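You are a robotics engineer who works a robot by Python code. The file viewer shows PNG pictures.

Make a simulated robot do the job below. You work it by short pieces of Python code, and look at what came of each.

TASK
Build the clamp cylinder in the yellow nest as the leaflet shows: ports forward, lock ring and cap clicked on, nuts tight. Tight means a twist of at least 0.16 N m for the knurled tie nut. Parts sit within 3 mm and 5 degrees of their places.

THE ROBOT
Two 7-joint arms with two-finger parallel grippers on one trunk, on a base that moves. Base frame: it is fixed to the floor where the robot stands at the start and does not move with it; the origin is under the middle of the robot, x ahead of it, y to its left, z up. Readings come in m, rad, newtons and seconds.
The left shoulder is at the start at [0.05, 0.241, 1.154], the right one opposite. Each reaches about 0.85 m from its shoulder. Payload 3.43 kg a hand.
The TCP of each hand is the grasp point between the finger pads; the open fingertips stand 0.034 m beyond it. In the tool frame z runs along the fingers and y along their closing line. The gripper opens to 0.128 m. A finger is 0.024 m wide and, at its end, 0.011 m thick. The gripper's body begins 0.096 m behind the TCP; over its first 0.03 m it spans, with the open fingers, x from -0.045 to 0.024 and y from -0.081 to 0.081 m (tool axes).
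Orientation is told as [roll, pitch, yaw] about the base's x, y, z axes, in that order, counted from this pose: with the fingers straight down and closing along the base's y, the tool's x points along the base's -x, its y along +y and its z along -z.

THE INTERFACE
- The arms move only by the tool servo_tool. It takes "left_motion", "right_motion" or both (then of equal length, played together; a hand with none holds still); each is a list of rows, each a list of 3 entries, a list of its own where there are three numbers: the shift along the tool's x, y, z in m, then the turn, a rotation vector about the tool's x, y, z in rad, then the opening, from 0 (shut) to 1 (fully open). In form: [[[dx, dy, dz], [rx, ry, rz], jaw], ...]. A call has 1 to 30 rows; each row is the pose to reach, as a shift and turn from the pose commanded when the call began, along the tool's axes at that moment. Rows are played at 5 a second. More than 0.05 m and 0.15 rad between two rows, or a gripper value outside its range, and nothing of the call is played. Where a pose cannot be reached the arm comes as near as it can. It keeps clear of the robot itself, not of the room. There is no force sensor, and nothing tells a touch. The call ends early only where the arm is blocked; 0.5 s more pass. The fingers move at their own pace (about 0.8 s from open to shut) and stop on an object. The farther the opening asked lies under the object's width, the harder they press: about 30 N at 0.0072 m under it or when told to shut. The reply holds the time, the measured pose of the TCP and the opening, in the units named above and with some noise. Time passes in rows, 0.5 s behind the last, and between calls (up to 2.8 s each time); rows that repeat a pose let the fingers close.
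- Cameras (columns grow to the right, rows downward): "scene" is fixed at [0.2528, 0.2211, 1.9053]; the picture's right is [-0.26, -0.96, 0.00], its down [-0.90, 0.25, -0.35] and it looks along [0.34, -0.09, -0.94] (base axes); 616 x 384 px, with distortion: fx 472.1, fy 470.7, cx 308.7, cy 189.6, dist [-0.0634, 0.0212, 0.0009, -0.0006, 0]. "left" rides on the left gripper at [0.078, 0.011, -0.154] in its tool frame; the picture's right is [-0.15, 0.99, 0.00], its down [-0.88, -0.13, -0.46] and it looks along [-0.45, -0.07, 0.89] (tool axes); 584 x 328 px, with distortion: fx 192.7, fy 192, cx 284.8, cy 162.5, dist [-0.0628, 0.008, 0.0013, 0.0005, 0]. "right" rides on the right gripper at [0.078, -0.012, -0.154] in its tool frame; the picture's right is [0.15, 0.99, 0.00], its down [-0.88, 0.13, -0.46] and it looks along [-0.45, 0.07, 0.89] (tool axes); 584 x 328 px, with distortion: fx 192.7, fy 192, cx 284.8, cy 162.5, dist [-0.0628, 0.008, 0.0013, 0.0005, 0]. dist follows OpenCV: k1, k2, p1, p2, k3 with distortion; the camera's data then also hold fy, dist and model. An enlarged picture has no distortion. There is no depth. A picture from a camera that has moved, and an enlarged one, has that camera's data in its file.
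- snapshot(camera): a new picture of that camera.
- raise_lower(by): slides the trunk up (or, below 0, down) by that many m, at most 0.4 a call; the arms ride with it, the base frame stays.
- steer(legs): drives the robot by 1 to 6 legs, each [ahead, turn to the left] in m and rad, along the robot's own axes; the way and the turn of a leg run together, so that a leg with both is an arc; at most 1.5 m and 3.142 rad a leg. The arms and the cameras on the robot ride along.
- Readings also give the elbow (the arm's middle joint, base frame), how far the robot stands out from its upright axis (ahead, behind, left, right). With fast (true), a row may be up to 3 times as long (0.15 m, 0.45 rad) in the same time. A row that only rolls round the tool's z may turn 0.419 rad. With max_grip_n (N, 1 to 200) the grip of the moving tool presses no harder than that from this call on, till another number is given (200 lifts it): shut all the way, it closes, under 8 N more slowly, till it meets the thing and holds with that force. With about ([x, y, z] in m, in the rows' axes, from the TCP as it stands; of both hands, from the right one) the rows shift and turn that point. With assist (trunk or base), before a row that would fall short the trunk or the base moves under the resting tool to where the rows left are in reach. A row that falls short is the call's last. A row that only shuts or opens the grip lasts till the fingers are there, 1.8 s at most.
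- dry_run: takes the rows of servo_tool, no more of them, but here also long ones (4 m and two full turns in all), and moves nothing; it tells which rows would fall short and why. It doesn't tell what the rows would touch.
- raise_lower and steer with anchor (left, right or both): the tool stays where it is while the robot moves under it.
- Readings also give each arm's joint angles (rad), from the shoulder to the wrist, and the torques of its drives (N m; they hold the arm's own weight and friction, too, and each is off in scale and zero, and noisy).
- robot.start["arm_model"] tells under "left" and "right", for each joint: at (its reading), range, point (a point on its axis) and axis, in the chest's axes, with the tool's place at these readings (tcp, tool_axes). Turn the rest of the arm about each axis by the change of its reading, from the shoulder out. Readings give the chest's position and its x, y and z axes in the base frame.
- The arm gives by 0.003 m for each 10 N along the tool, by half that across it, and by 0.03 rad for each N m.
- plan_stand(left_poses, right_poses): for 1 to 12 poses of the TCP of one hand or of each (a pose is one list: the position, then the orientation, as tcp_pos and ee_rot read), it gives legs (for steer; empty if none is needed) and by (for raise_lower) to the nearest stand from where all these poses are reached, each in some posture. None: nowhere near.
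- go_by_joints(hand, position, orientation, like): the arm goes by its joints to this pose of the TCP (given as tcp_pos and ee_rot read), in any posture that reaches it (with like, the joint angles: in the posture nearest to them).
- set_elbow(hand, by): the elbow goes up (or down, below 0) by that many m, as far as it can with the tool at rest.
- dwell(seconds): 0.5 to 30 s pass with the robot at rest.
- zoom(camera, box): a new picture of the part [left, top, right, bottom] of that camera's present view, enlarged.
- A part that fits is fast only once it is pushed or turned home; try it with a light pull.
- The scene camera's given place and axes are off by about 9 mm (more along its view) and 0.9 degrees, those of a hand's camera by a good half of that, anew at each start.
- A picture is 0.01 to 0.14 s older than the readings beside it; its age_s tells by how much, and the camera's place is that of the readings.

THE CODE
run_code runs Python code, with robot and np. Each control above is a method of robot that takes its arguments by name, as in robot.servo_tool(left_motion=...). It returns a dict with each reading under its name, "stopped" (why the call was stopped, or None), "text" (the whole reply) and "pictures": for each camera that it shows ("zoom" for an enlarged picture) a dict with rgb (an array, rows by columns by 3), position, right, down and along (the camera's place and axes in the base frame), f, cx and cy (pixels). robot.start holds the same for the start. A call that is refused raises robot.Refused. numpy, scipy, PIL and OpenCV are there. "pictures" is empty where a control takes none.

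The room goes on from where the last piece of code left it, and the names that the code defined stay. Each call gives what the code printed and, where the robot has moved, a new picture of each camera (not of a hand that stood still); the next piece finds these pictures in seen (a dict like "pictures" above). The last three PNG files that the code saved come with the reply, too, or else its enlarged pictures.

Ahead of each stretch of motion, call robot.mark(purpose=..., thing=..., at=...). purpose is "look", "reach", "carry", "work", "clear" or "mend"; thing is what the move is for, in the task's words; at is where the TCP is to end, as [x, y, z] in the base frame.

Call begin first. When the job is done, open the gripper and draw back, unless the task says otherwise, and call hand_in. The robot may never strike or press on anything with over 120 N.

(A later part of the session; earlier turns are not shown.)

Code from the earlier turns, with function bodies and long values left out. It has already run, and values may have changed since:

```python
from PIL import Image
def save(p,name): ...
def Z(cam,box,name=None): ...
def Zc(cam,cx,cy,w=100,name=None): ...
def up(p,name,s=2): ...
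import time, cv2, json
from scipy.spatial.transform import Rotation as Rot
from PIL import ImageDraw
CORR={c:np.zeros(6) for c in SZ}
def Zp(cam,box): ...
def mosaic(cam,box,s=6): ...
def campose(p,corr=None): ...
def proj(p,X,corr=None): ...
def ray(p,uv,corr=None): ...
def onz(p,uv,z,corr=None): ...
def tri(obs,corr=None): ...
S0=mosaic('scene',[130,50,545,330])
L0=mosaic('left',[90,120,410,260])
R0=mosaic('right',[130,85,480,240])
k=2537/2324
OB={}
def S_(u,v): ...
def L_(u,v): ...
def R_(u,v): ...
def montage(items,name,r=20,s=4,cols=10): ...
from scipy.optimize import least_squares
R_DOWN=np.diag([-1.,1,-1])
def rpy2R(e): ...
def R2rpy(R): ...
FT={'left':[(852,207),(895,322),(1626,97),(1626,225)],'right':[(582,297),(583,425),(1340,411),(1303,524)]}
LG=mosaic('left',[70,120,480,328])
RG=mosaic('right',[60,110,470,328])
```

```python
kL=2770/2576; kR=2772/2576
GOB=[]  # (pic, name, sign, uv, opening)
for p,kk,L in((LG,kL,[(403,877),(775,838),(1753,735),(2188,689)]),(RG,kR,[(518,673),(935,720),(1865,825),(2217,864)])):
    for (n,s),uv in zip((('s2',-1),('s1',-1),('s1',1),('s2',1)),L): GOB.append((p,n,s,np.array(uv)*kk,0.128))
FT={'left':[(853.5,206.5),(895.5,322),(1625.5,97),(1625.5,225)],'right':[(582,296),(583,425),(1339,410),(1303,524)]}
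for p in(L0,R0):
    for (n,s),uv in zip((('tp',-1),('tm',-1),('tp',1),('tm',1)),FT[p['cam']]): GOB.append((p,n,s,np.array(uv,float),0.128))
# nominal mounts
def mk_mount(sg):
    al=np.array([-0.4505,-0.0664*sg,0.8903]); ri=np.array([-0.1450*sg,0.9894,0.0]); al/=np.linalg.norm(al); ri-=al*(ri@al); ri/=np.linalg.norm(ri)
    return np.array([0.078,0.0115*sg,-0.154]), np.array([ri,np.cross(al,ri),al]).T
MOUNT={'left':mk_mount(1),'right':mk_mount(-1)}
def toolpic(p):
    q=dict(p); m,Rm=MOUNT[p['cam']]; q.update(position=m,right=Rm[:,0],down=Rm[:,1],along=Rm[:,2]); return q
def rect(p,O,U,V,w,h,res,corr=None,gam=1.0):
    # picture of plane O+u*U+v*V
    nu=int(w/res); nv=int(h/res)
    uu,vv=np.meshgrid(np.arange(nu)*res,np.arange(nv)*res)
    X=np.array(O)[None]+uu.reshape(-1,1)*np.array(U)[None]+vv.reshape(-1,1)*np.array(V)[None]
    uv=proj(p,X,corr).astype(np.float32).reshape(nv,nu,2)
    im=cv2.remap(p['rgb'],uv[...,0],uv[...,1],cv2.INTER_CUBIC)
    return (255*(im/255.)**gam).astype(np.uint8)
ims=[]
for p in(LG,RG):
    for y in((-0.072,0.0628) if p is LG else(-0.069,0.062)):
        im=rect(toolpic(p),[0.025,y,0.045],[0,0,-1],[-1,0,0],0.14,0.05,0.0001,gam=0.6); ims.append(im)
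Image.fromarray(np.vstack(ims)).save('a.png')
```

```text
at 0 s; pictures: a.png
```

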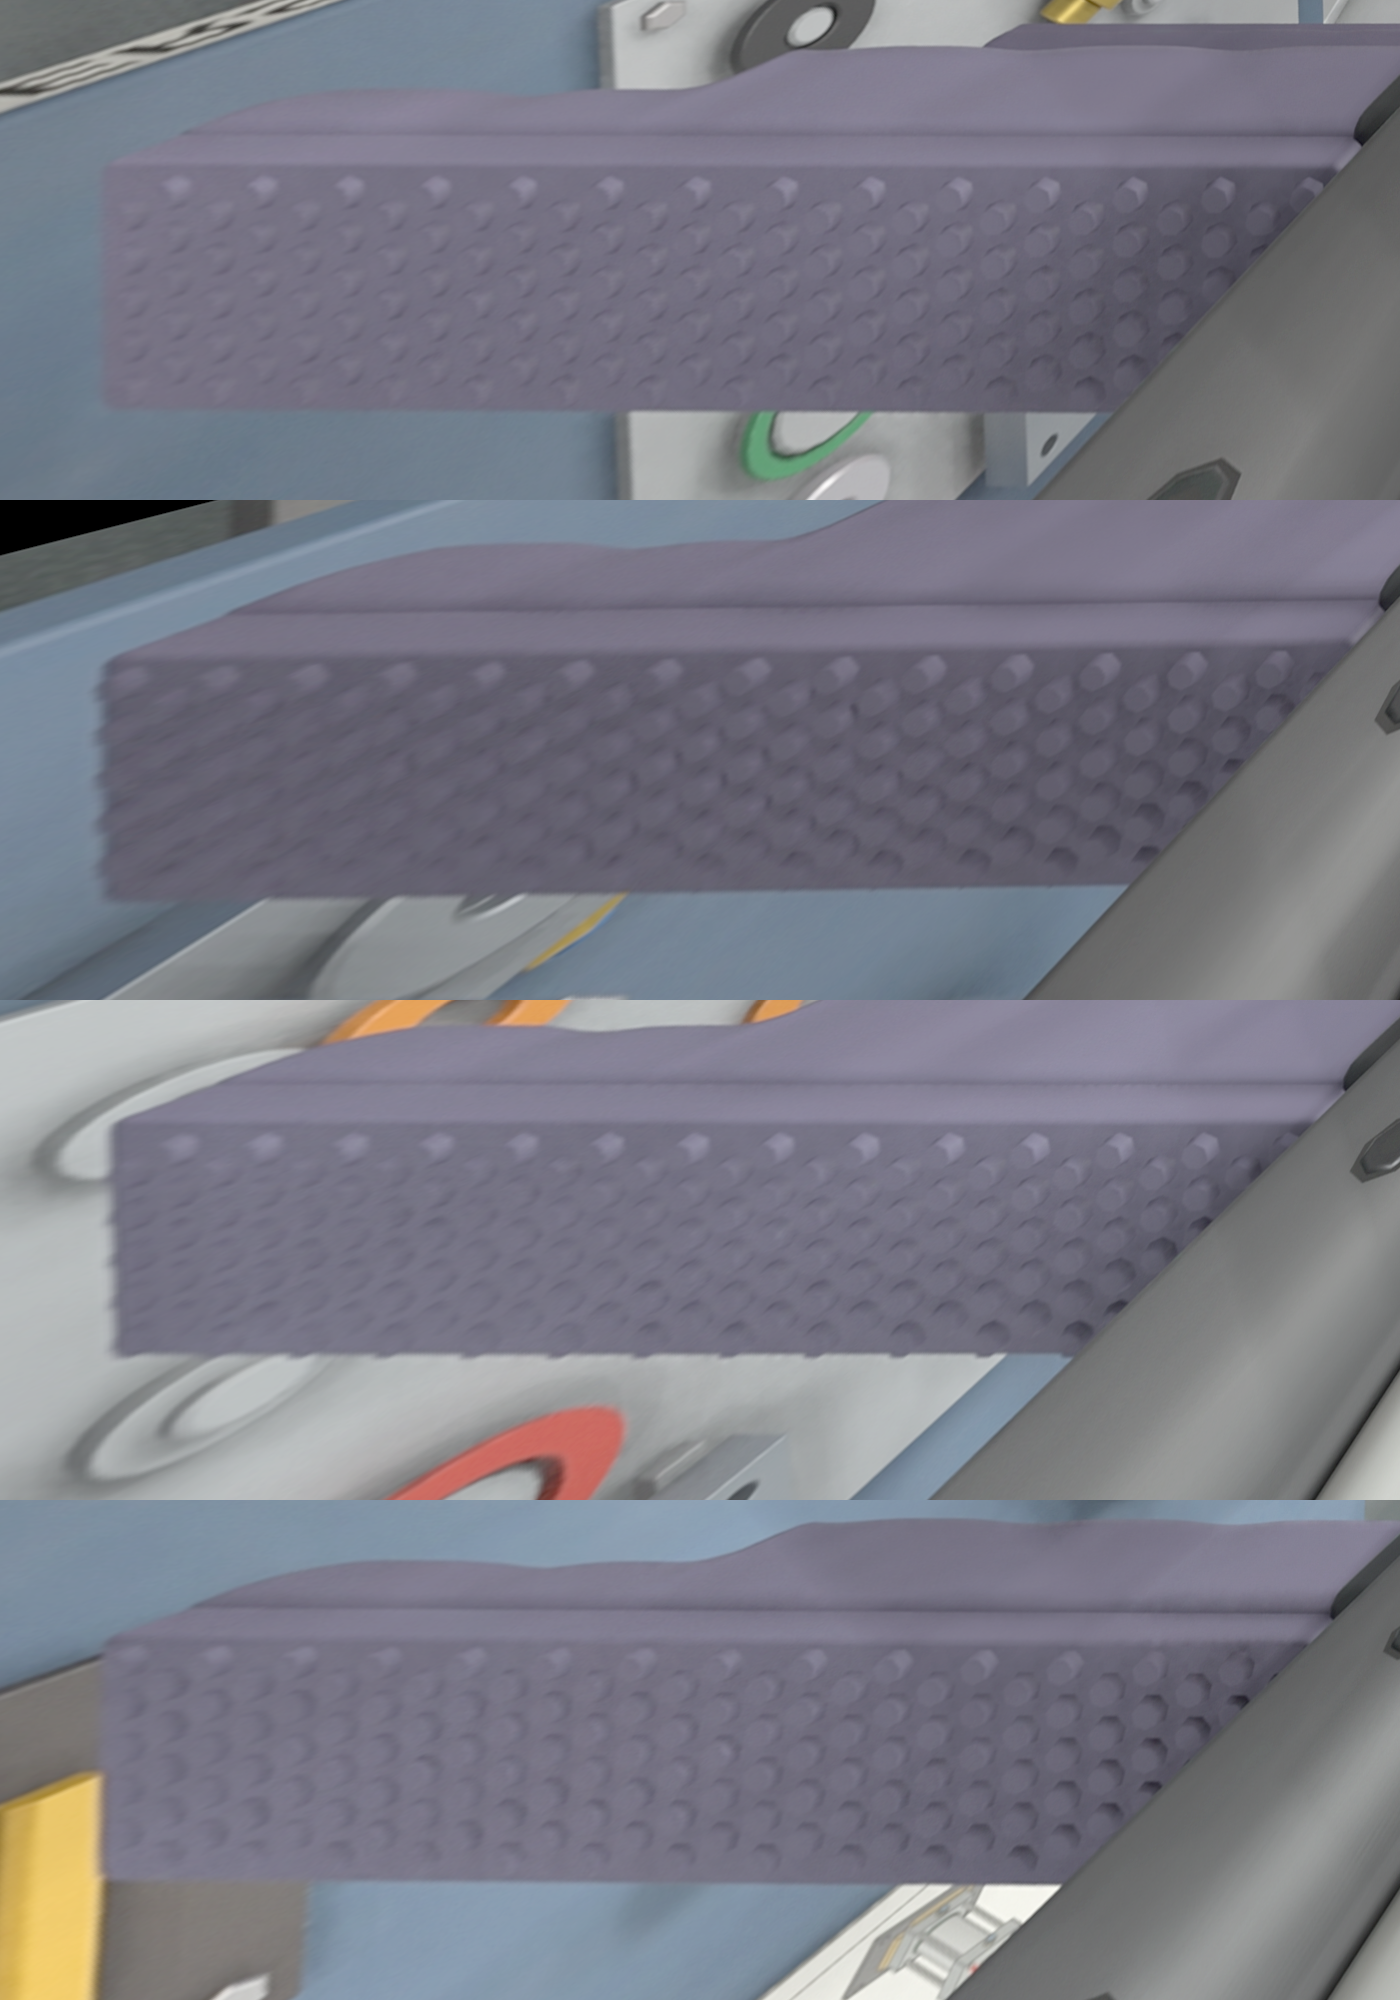

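```python
from scipy.ndimage import gaussian_filter1d
GL=[] # (pic, xsign, ysign, uv, opening)
spec=[(LG,-0.072,-1,((110,165),(1300,167)),((110,409),(1100,411.5))),
      (LG,0.0628,1,((120,160),(1340,142)),((120,400),(1120,385))),
      (RG,-0.069,-1,((120,123),(1300,123)),((120,353),(1060,354))),
      (RG,0.062,1,((120,138),(1290,141)),((120,379),(1050,384)))]
for (p,y,sy,top,bot),im in zip(spec,ims):
    for sx,(a,b) in((1,top),(-1,bot)):
        pts=[]
        for u in np.linspace(a[0]+40,b[0]-30,14):
            v0=a[1]+(b[1]-a[1])*(u-a[0])/(b[0]-a[0]); u=int(u)
            col=im[:,u-15:u+15].astype(float).mean(1); g=np.linalg.norm(gaussian_filter1d(col,1.5,axis=0,order=1),axis=1)
            i=int(v0)-7+np.argmax(g[int(v0)-7:int(v0)+8]); v=i+0.5*(g[i-1]-g[i+1])/(g[i-1]-2*g[i]+g[i+1]); pts.append((u,v))
        pts=np.array(pts); c=np.polyfit(pts[:,0],pts[:,1],1); res=pts[:,1]-np.polyval(c,pts[:,0]); ok=abs(res)<1.5
        c=np.polyfit(pts[ok,0],pts[ok,1],1); print(p['cam'],sy,sx,c,np.round(res.std(),2))
        for u in(pts[0,0],pts[-1,0]):
            X=np.array([0.025-np.polyval(c,u)*1e-4,y,0.045-u*1e-4]); GL.append((p,sx,sy,proj(toolpic(p),X),0.128))
ZG={'nest':['nFL','nFR','nNR','nNL'],'tray':['tFL','tNL','tNR'],'nut':['nutA','nutB','nutC'],'rod':['rFR','rFL','rNR','rNL'],'head':['hFL','hFR','hNL','hNR']}
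SIG={'gpeg':2,'rpeg':2,'cap':2.5,'purple':3,'silver':1.5,'tNR':2}
PT={}
for n in OB:
    PT[n]=tri(OB[n])[0] if len(OB[n])>1 else onz(*OB[n][0],0.855)
GP=np.array([0.016,0.034,-0.10,0.062, 0.012,0.0007])  # xs,ys1,zs,ys2,xt,dyt
VERR={}
def vkey(p): return (p['cam'],)+tuple(np.round(p['position'],5))
def BA(sig_t=0.0006,sig_w=0.001,verbose=True):
    global GP
    names=list(OB); cams=['scene','left','right']
    views=sorted({vkey(p) for n in names for p,_ in OB[n] if p['cam']!='scene'})
    x0=np.concatenate([np.concatenate([CORR[c] for c in cams]),GP]+[PT[n] for n in names]+[VERR.get(v,np.zeros(6)) for v in views])
    o1=18+len(GP); o2=o1+3*len(names)
    byp={}
    for i,n in enumerate(names):
        for p,uv in OB[n]: byp.setdefault(id(p),[p,[],[],[],[]]); e=byp[id(p)]; e[1].append(i); e[2].append(uv); e[3].append(SIG.get(n,1.0)); e[4].append(n)
    def f(x,lab=False):
        C={c:x[6*i:6*i+6] for i,c in enumerate(cams)}; g=x[18:o1]; P=x[o1:o2].reshape(-1,3); V=dict(zip(views,x[o2:].reshape(-1,6)))
        r=[];L=[]
        r.append(C['scene']/np.array([.006,.006,.012,.01,.01,.01]))
        for c in cams[1:]: r.append(C[c]/np.array([.0035,.0035,.006,.006,.006,.006]))
        for v in views: r.append(V[v]/np.array([sig_t]*3+[sig_w]*3))
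        for p,ii,uv,sg,nn in byp.values():
            cc=C if p['cam']=='scene' else {p['cam']:C[p['cam']]+V[vkey(p)]}
            e=(proj(p,P[ii],cc)-np.array(uv)); r.append((e/np.array(sg)[:,None]).ravel())
            if lab: L+= [(n,p['cam'],p.get('tag',''),np.round(ee,1)) for n,ee in zip(nn,e)]
        for G in ZG.values():
            z=np.array([P[names.index(n),2] for n in G if n in names]); r.append((z-z.mean())/0.0001)
        for p,n,s,uv,op in GOB:
            X={'s1':[g[0],s*g[1],g[2]],'s2':[g[0],s*g[3],g[2]],'tp':[g[4],s*(op/2+g[5]),0.034],'tm':[-g[4],s*(op/2+g[5]),0.034]}[n]
            e=proj(toolpic(p),np.array(X),C)-uv; r.append(e/1.5)
            if lab: L.append((n+str(s),p['cam'],'',np.round(e,1)))
        for p,sx,sy,uv,op in GL:
            a,b=proj(toolpic(p),np.array([[sx*g[4],sy*(op/2+g[5]),0.034],[sx*g[4],sy*(op/2+g[5]),-0.07]]),C); d=(b-a)/np.linalg.norm(b-a)
            e=d[0]*(uv-a)[1]-d[1]*(uv-a)[0]; r.append([e/0.7])
            if lab: L.append(('line%d%d'%(sx,sy),p['cam'],'',np.round([e],1)))
        r.append([(g[5]-0.0006)/0.0007,(g[4]-0.012)/0.0004])
        return L if lab else np.concatenate(r)
    s=least_squares(f,x0,x_scale=0.001,loss='soft_l1',f_scale=2.0)
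    x=s.x
    for i,c in enumerate(cams): CORR[c]=x[6*i:6*i+6].copy()
    GP=x[18:o1].copy()
    for n,P in zip(names,x[o1:o2].reshape(-1,3)): PT[n]=P.copy()
    for v,e in zip(views,x[o2:].reshape(-1,6)): VERR[v]=e.copy()
    sd=np.sqrt(np.diag(np.linalg.pinv(s.jac.T@s.jac)))
    if verbose:
        print('cost',s.cost,len(s.fun))
        for i,c in enumerate(cams): print(c,CORR[c],'sd',sd[6*i:6*i+6])
        print('GP',GP,sd[18:o1])
        for i,n in enumerate(names): print(n,PT[n],sd[o1+3*i:o1+3*i+3])
        print([l for l in f(x,True) if np.abs(l[3]).max()>2])
BA()
```

```text
left -1 1 [  0.0016 164.1208] 0.16
left -1 -1 [  0.003  409.0283] 0.15
left 1 1 [ -0.0116 159.1781] 0.95
left 1 -1 [ -0.0173 403.9005] 5.07
right -1 1 [  0.0001 122.3167] 0.3
right -1 -1 [ -0.001  354.9448] 0.9
right 1 1 [  0.0091 135.4681] 1.75
right 1 -1 [  0.006  378.5527] 0.68
cost 20.44385126753291 214
scene [ 0.      0.0025 -0.0014  0.0076  0.0032 -0.0136] sd [0.0035 0.0027 0.0036 0.0026 0.0032 0.0014]
left [ 0.0026 -0.0027  0.005   0.0045  0.0056  0.0031] sd [0.0002 0.0002 0.0019 0.0008 0.0008 0.0008]
right [ 0.0036 -0.0002  0.0017 -0.0036  0.0012 -0.0105] sd [0.0001 0.0002 0.0019 0.0008 0.0007 0.0007]
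GP [ 0.0234  0.0293 -0.1054  0.0535  0.0117  0.001 ] [0.0004 0.0003 0.0014 0.0006 0.0001 0.0006]
nFL [0.5627 0.1475 0.8461] [0.0016 0.0007 0.0026]
nFR [0.5598 0.0267 0.8461] [0.0016 0.0007 0.0026]
nNR [0.4691 0.0287 0.8461] [0.0013 0.0007 0.0026]
nNL [0.4722 0.1498 0.8461] [0.0014 0.0008 0.0026]
tFL [ 0.7079 -0.0975  0.8453] [0.0023 0.0011 0.0028]
tNL [ 0.4362 -0.0914  0.8453] [0.0012 0.001  0.0028]
tNR [ 0.4301 -0.3517  0.8453] [0.0014 0.0022 0.0028]
nutA [0.6058 0.3365 0.8566] [0.0019 0.0014 0.0028]
nutB [0.6057 0.2296 0.8566] [0.0019 0.001  0.0028]
nutC [0.628  0.0174 0.8566] [0.0019 0.0007 0.0028]
rFR [0.5533 0.3518 0.9781] [0.0016 0.0013 0.0023]
rFL [0.5388 0.4022 0.9781] [0.0016 0.0016 0.0023]
rNR [0.5031 0.3374 0.9781] [0.0014 0.0013 0.0023]
rNL [0.4887 0.3876 0.9782] [0.0014 0.0015 0.0023]
hFL [ 0.7074 -0.1902  0.871 ] [0.0023 0.0015 0.0027]
hFR [ 0.7064 -0.2424  0.871 ] [0.0023 0.0017 0.0027]
hNL [ 0.6551 -0.1891  0.8709] [0.0021 0.0014 0.0027]
hNR [ 0.654  -0.2413  0.8709] [0.0021 0.0017 0.0027]
silver [ 0.6691 -0.1288  0.8514] [0.0023 0.0013 0.0032]
purple [ 0.5354 -0.1517  0.8513] [0.003  0.0024 0.0068]
gpeg [ 0.6118 -0.1306  0.8534] [0.0025 0.0016 0.0043]
rpeg [ 0.6104 -0.2062  0.855 ] [0.0027 0.0021 0.0046]
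cap [0.5459 0.4425 0.8525] [0.002  0.0022 0.0034]
bpeg [ 0.46   -0.1214  0.856 ] [0.0014 0.0012 0.0028]
[('tp-1', 'left', '', array([ 2.5, -1.3])), ('tm-1', 'left', '', array([0.2, 2.5])), ('tm1', 'right', '', array([-1.1,  2.4]))]
at 0 s; pictures: none, as the robot has not moved
```

```python
def top(p,cx,cy,z,w,h=None,res=0.0002,gam=0.7,grid=0.01,corr=None):
    # view from above: up = +x, right = -y
    h=h or w
    im=rect(p,[cx+h/2,cy+w/2,z],[0,-1,0],[-1,0,0],w,h,res,corr=corr or pcorr(p),gam=gam)
    I=Image.fromarray(im); d=ImageDraw.Draw(I)
    if grid:
        for x in np.arange(np.ceil((cx-h/2)/grid),(cx+h/2)/grid)*grid:
            v=(cx+h/2-x)/res; d.text((2,v-5),'%.3f'%x,fill=(255,255,0))
            for y in np.arange(np.ceil((cy-w/2)/grid),(cy+w/2)/grid)*grid:
                u=(cy+w/2-y)/res; d.line([u-2,v,u+2,v],fill=(0,255,0)); d.line([u,v-2,u,v+2],fill=(0,255,0))
        for y in np.arange(np.ceil((cy-w/2)/grid),(cy+w/2)/grid)*grid:
            d.text(((cy+w/2-y)/res-14,2),'%.3f'%y,fill=(255,255,0))
    return I
def pcorr(p):
    if p['cam']=='scene': return CORR
    return {p['cam']:CORR[p['cam']]+VERR.get(vkey(p),np.zeros(6))}
top(S0,0.57,-0.22,0.848,0.32,0.34,grid=0.02).save('a.png')
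top(R0,0.57,-0.22,0.848,0.32,0.34,grid=0.02).save('b.png')
top(L0,0.50,-0.22,0.848,0.32,0.2,grid=0.02).save('c.png')
```

```text
at 0 s; pictures: a.png, b.png, c.png
```

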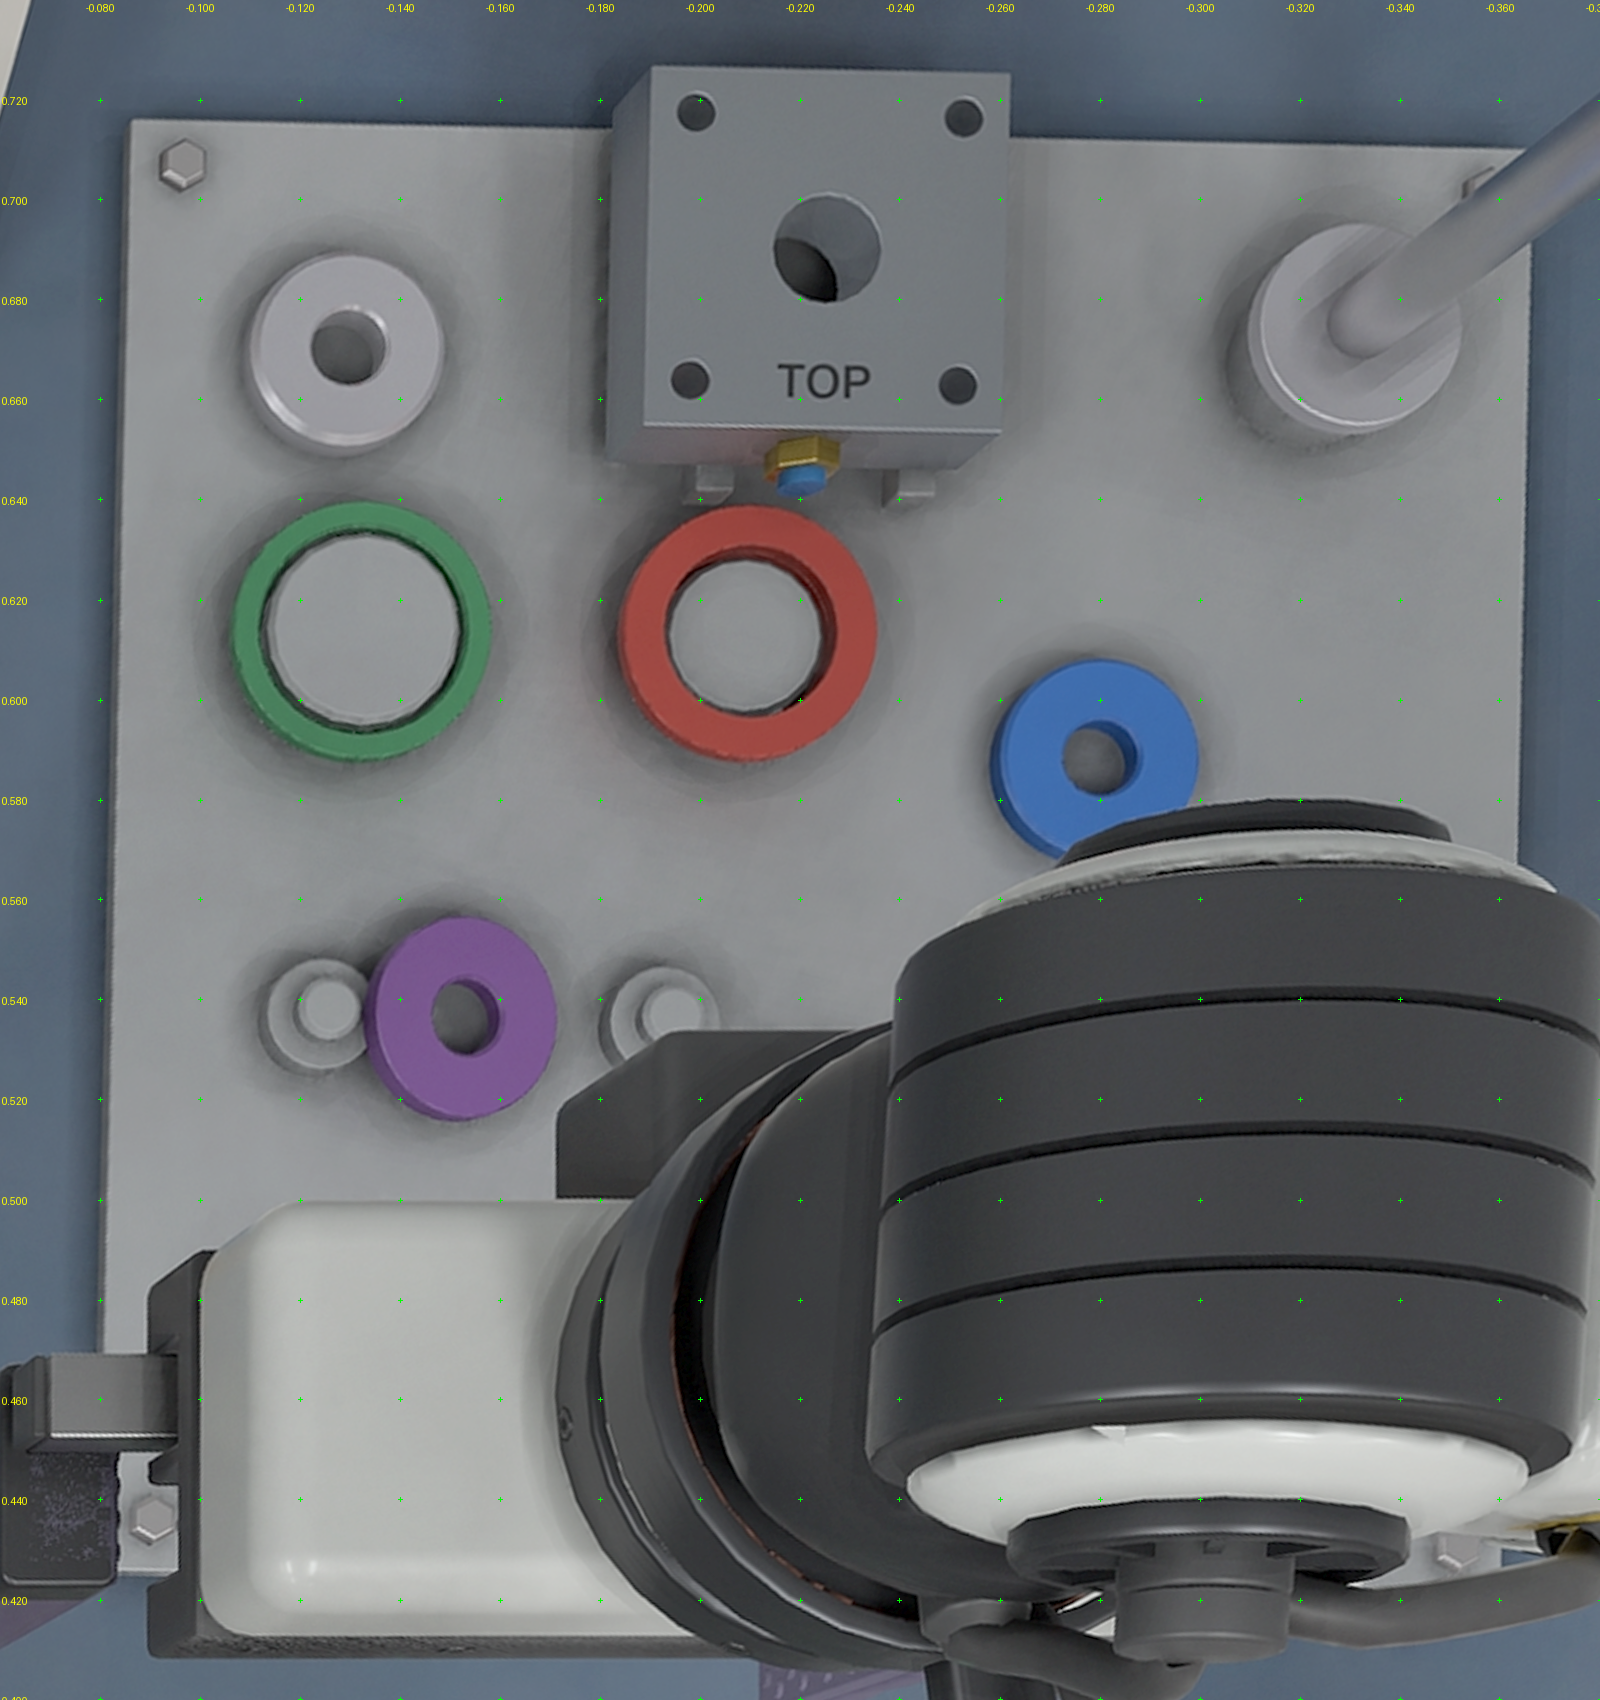

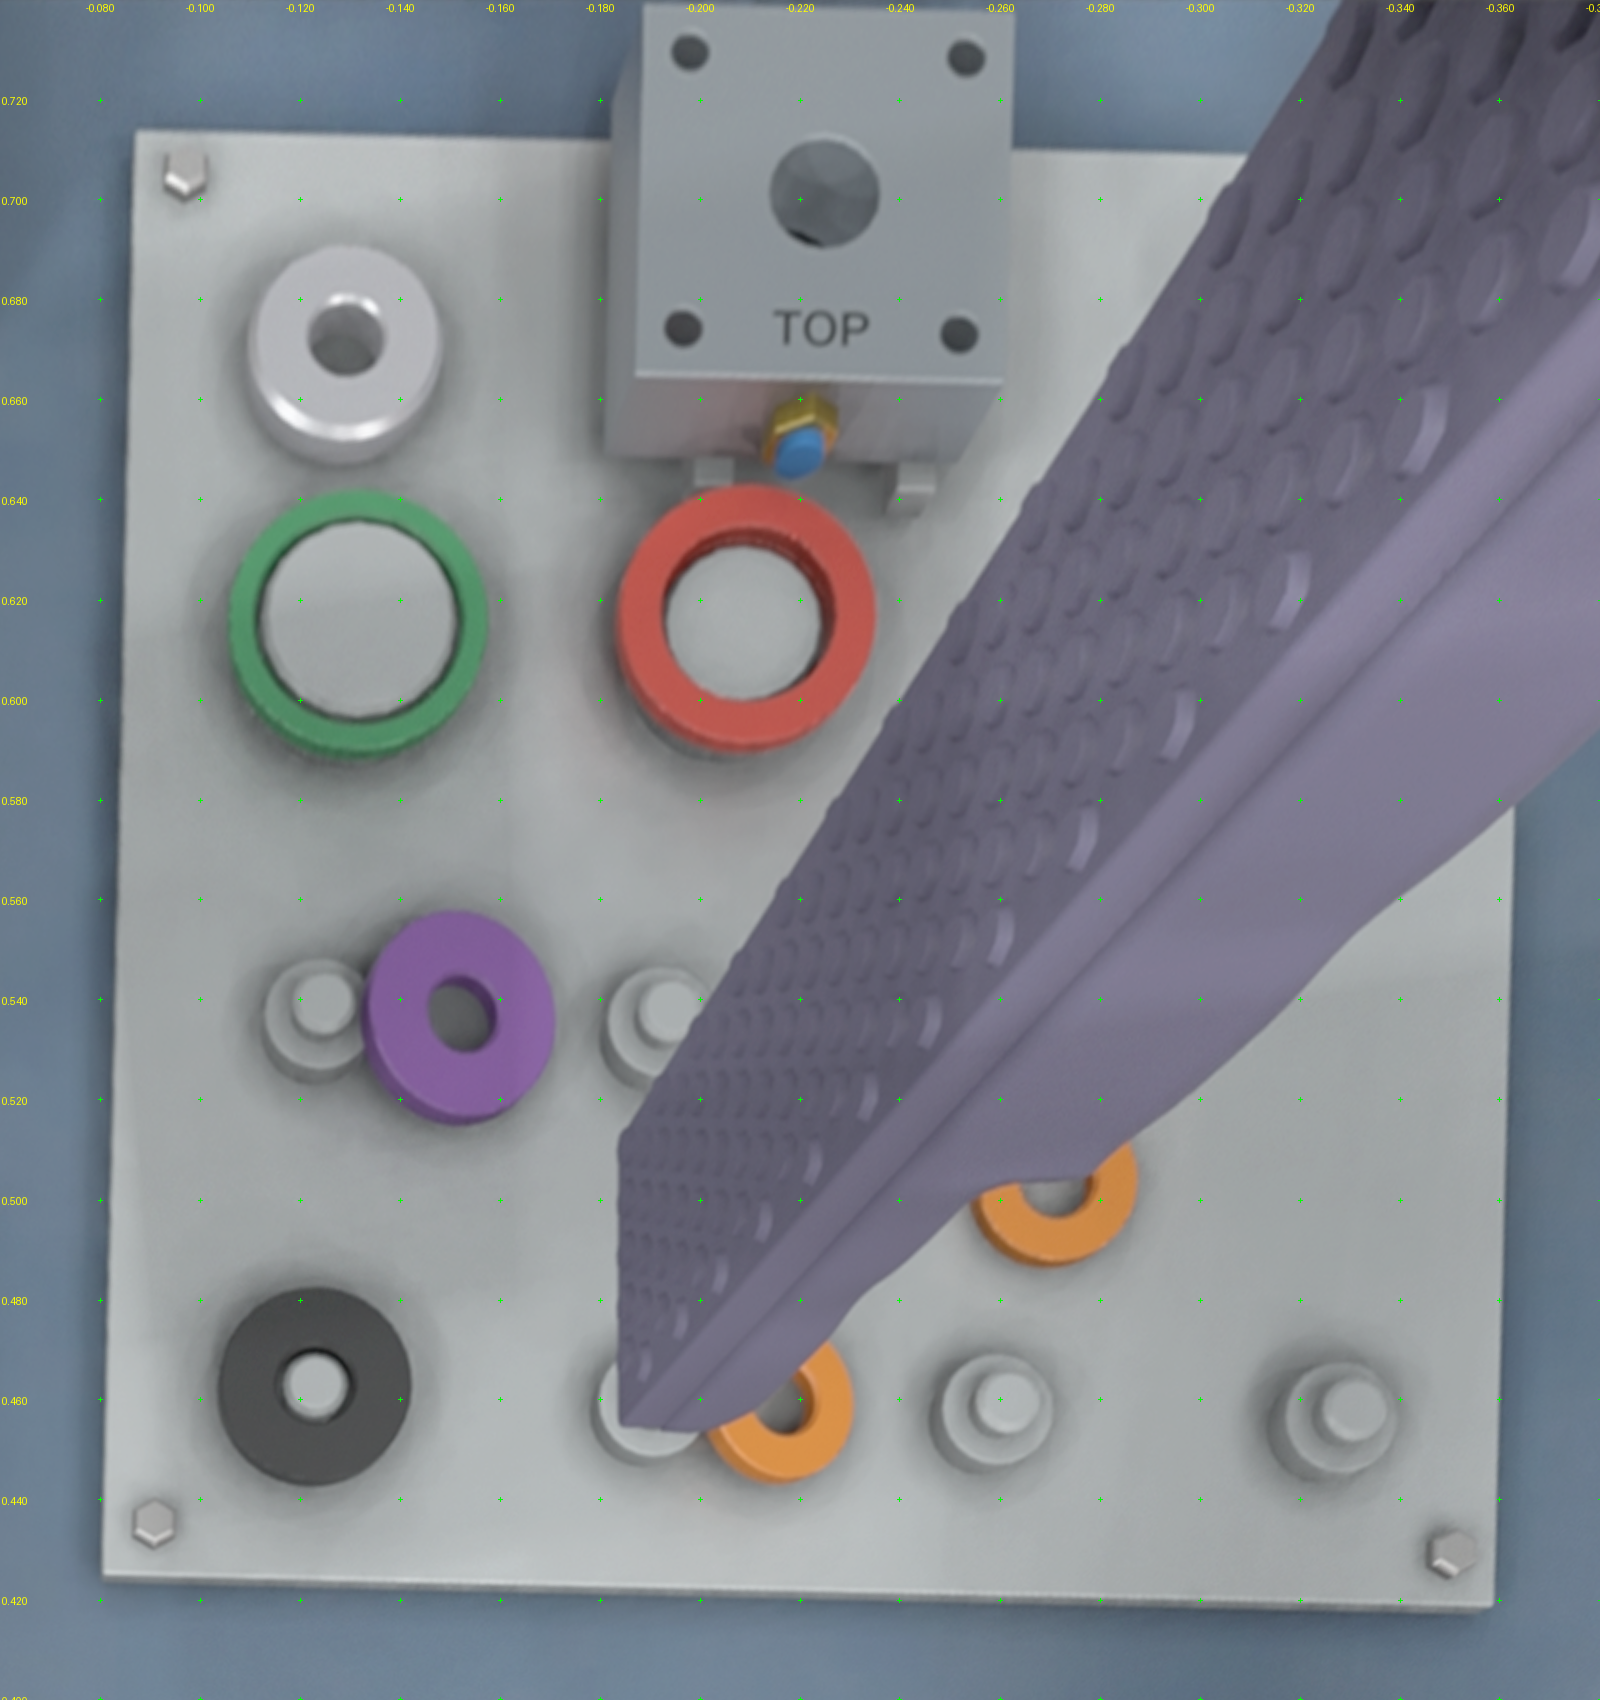

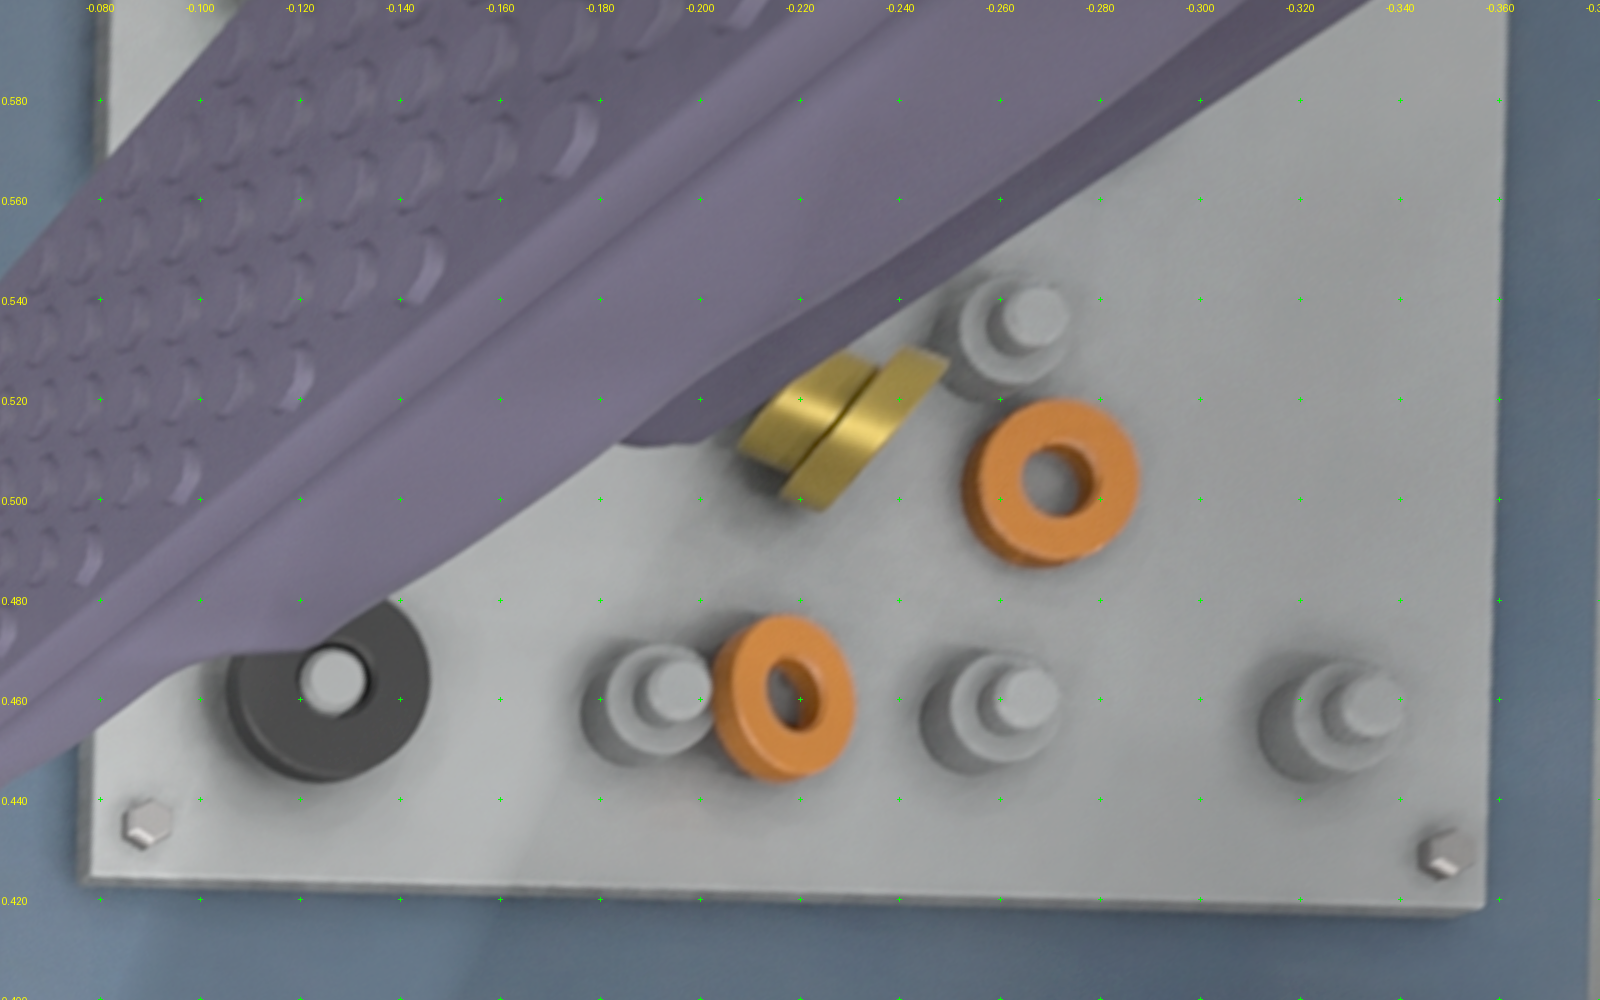

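```python
top(S0,0.54,0.38,0.858,0.18,0.18,res=0.00015,grid=0.01).save('a.png')
I=Image.new('RGB',(2134,934)); I.paste(top(S0,0.515,0.088,0.843,0.16,0.14,res=0.00015),(0,0)); I.paste(top(L0,0.515,0.088,0.843,0.16,0.14,res=0.00015),(1067,0)); I.save('b.png')
top(S0,0.78,0.44,0.838,0.2,0.2,res=0.0002,grid=0.01).save('c.png')
```

```text
at 0 s; pictures: a.png, c.png
```

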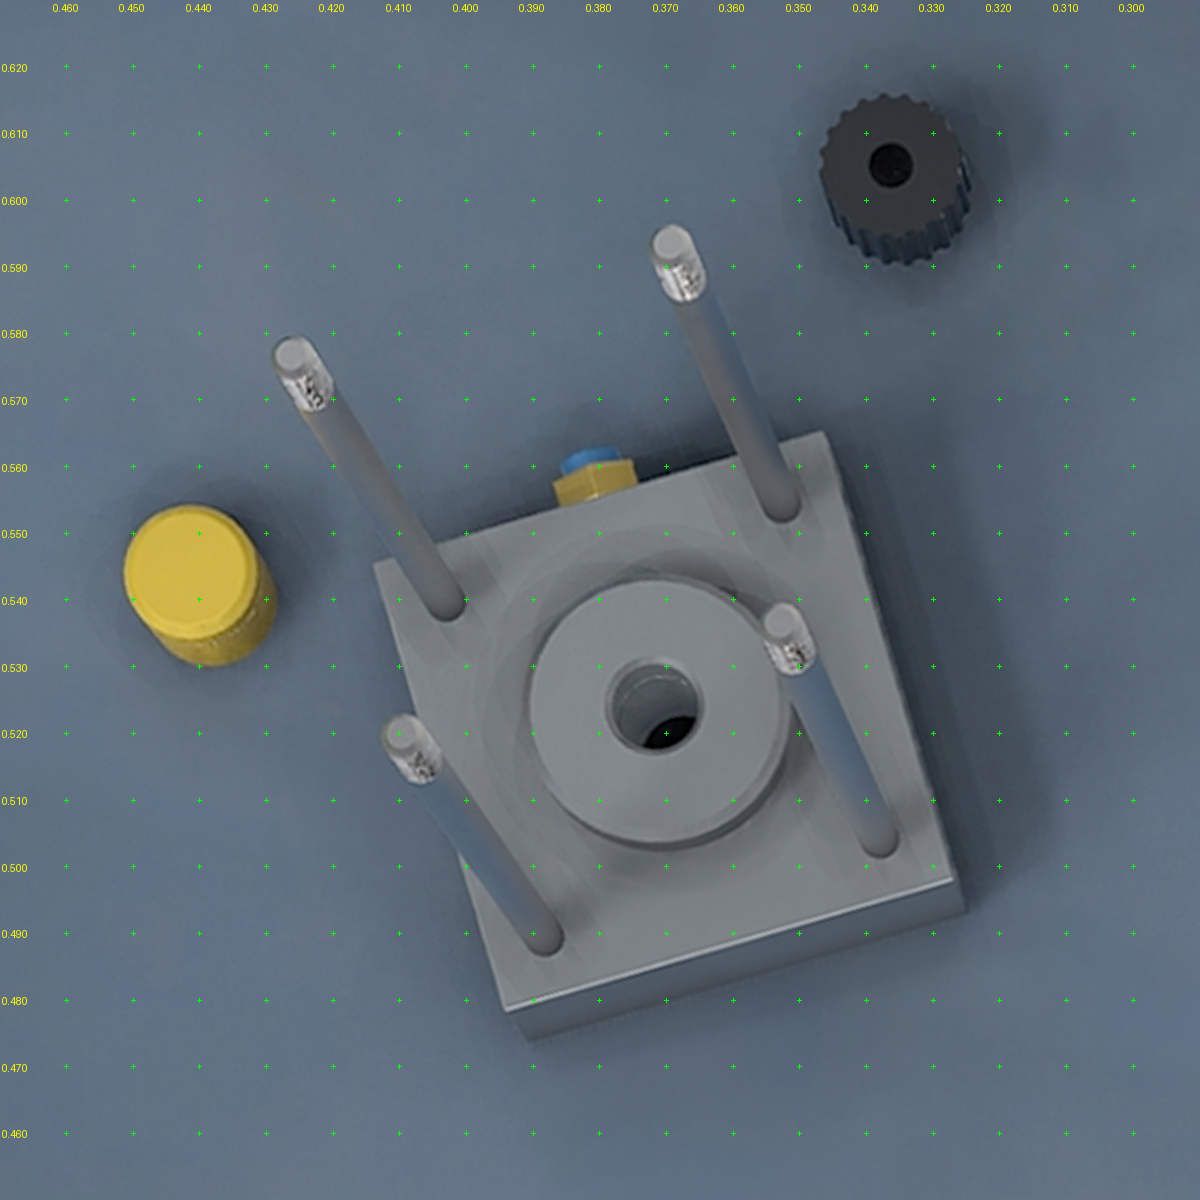

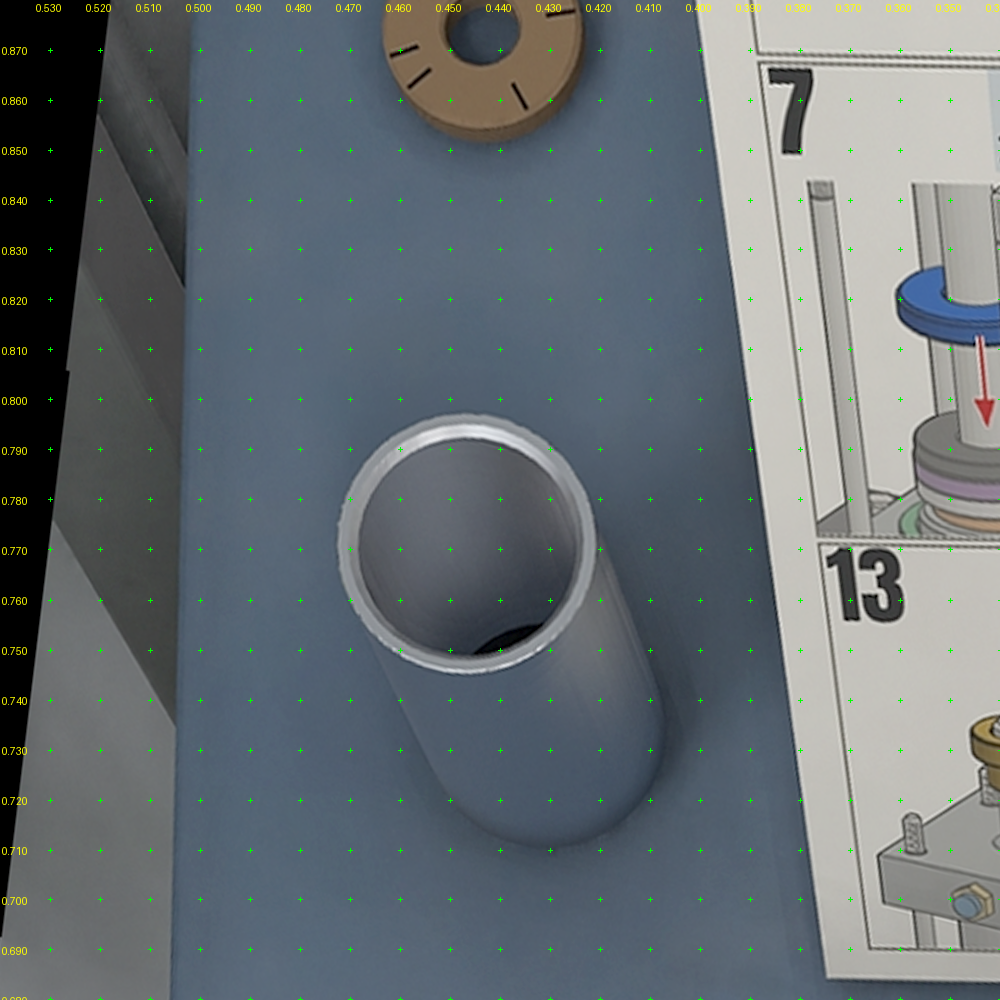

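View /workdir/runs/start0/b.png

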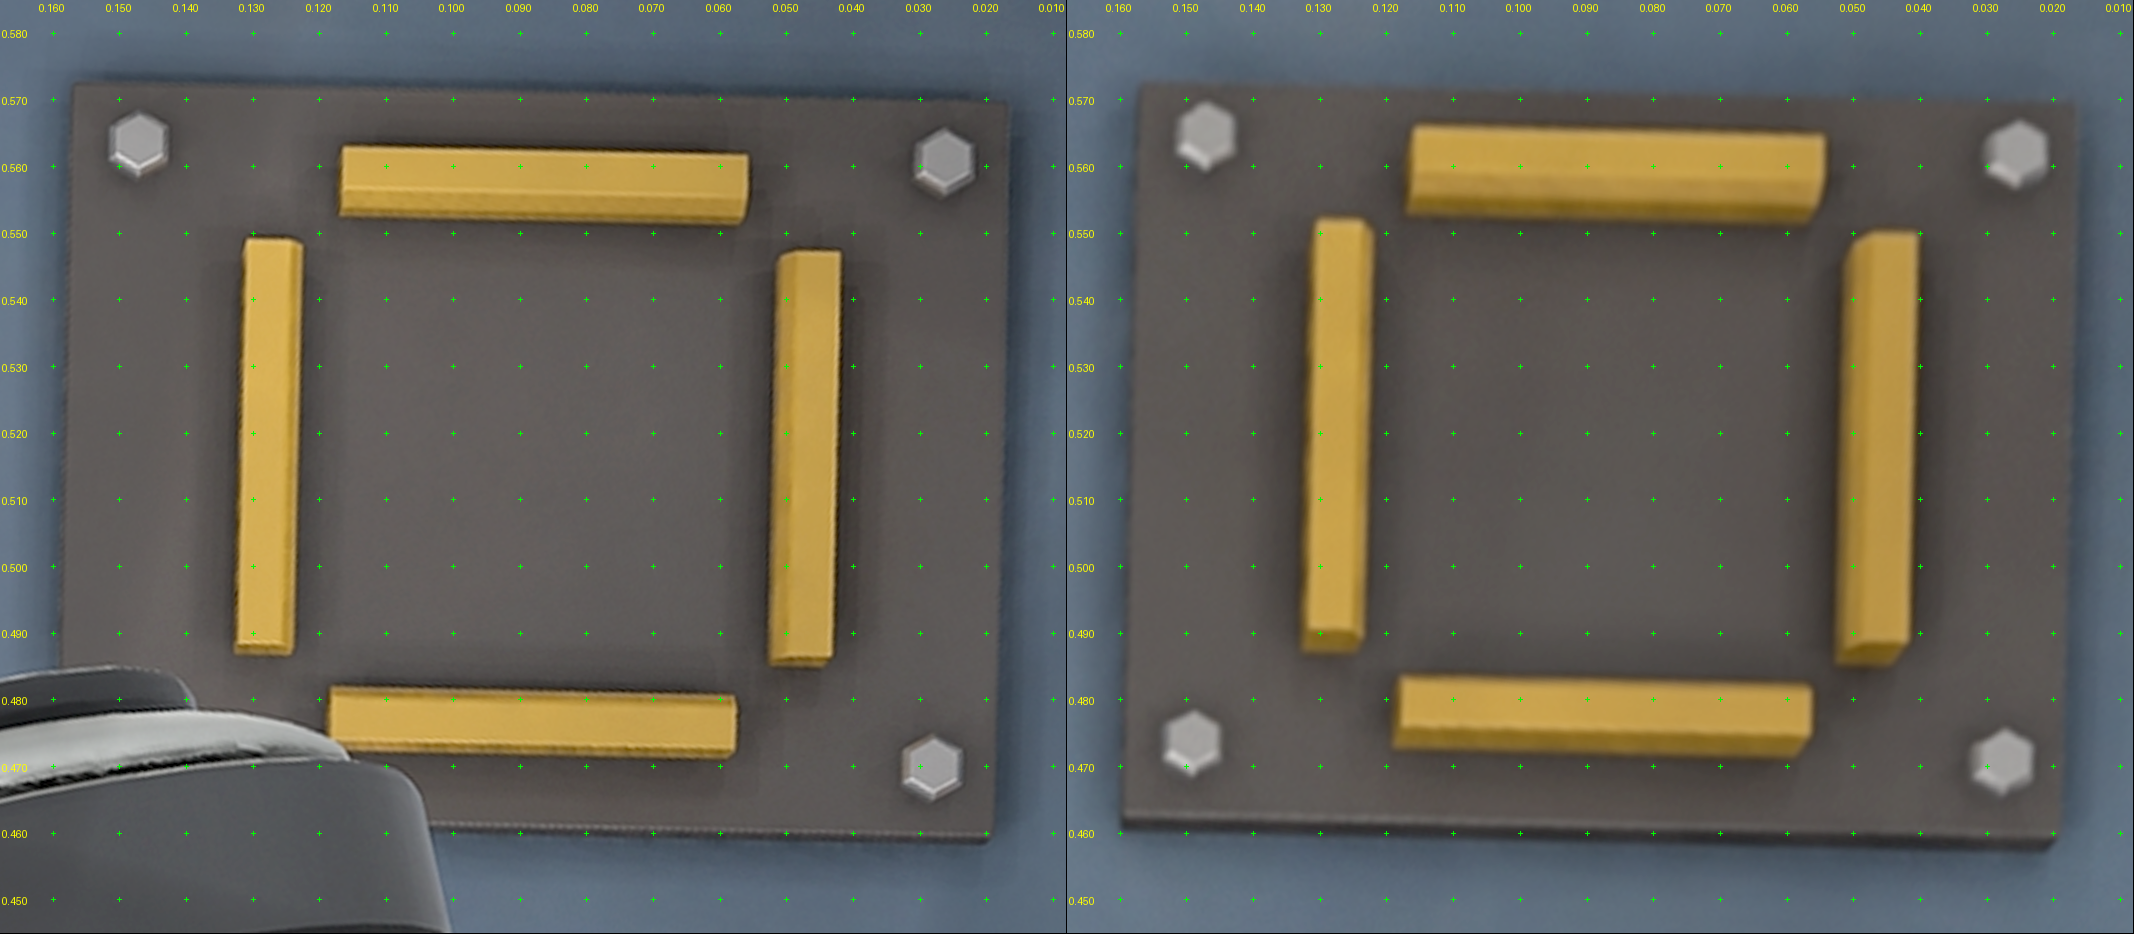

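```python
def vert(p,uv,xy):
    o,d=ray(p,uv); t=((np.array(xy)-o[:2])@d[:2])/(d[:2]@d[:2]); X=o+t*d; return X
def Sp(u,v): return np.array([u*k,v*k])
for zf in(0.853,0.858,0.863):
    c=onz(S0,proj(S0,np.array([0.6748,-0.3322,0.848])),zf); print('piston',c,vert(S0,Sp(2027,333),c[:2]))
print('tube',vert(S0,proj(S0,np.array([0.7712,0.4467,0.838])),[0.7340,0.4310]))
print('leaflet bottom',onz(S0,Sp(389,836),0.84),onz(S0,Sp(1324,634),0.84))
print(tri([S_(389,836),L_(1690,565)]),tri([S_(1324,634),L_(917,640),R_(859,751)]))
a=onz(S0,Sp(389,836),0.84); b=onz(S0,Sp(1324,634),0.84); e=(a-b)/np.linalg.norm(a-b)
for uv,P in((Sp(173,208),a),(Sp(1302,-10),b)):
    o,d=ray(S0,uv); t=((P-o)@e)/(d@e); print('leaflet top',o+t*d)
print('table corners',[onz(S0,Sp(*u),0.838) for u in((165,1545),(32,420),(1865,52),(2284,1040))])
print('nutD',onz(S0,Sp(1785,148),0.8566))
print('block corners',tri([S_(578,1214),R_(1741,570)]),tri([S_(418,1299),R_(1904,552)]),tri([S_(497,1068),R_(1718,697),L_(1647,402)]))
print('nest corner',tri([S_(1320,1124),R_(1072,374),L_(931,281)]),tri([S_(936,951),R_(1313,638),L_(1257,445)]))
print('table corner',tri([S_(2284,1040),L_(46,261),R_(39,43)]))
print(robot.plan_stand(left_poses=[[0.52,0.37,0.885,0,0,-1.28],[0.517,0.088,0.89,0,0,1.55],[0.734,0.431,0.90,0,0,0]],right_poses=[[0.517,0.088,0.89,0,0,0],[0.67,-0.33,0.95,0,0,0],[0.46,-0.21,0.88,0,0,0],[0.85,-0.33,0.875,0,0,0]])['text'])
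```

```text
piston [ 0.6728 -0.3296  0.853 ] [ 0.6734 -0.3291  0.9867]
piston [ 0.6708 -0.327   0.858 ] [ 0.6714 -0.3265  0.991 ]
piston [ 0.6688 -0.3243  0.863 ] [ 0.6694 -0.3239  0.9954]
tube [0.7341 0.4307 0.914 ]
leaflet bottom [0.6839 0.3741 0.84  ] [ 0.6747 -0.0491  0.84  ]
(array([0.6804, 0.373 , 0.8483]), [0.00012834058144524631, 0.00012834058144518178]) (array([ 0.6733, -0.0482,  0.8436]), [7.537185871644515e-05, 0.0009502689319680667, 0.0009344949403868185])
leaflet top [0.8349 0.3708 1.1017]
leaflet top [ 0.825  -0.0523  1.1028]
table corners [array([0.4125, 0.511 , 0.838 ]), array([0.9284, 0.4993, 0.838 ]), array([ 0.9104, -0.4022,  0.838 ]), array([ 0.3926, -0.3905,  0.838 ])]
nutD [ 0.8567 -0.3339  0.8566]
block corners (array([0.4958, 0.3248, 0.8617]), [0.000376167479893832, 0.00037616747989378384]) (array([0.4783, 0.3941, 0.8583]), [0.0002717403509396574, 0.00027174035093963854]) (array([0.5633, 0.3456, 0.8619]), [0.000318275423279169, 0.0007699222684444602, 0.0009005618285010956])
nest corner (array([0.4598, 0.0194, 0.8417]), [0.00018671231762649253, 0.0007392051480218602, 0.0007694839430697724]) (array([0.5722, 0.1569, 0.8442]), [0.000475387927093798, 0.0011840279299935134, 0.0009649144969566126])
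table corner (array([ 0.3927, -0.3931,  0.8324]), [0.0007667192572690625, 0.0003794511715894681, 0.0011003366955185858])
legs: None
by: None
at 0 s; pictures: scene
```

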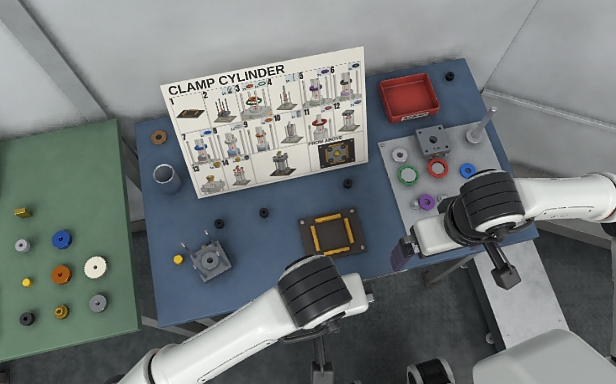

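```python
a=mosaic('left',[0,0,584,328],s=2.5); b=mosaic('right',[0,0,584,328],s=2.5); c=mosaic('scene',[0,0,616,384],s=2.5)
for p,n in((a,'a.png'),(b,'b.png'),(c,'c.png')):
    Image.fromarray((255*(p['rgb']/255.)**0.7).astype(np.uint8)).save(n); print(p['rgb'].shape)
LW,RW,SW=a,b,c
```

```text
(939, 1677, 3)
(939, 1677, 3)
(995, 1592, 3)
at 0 s; pictures: a.png, b.png, c.png
```

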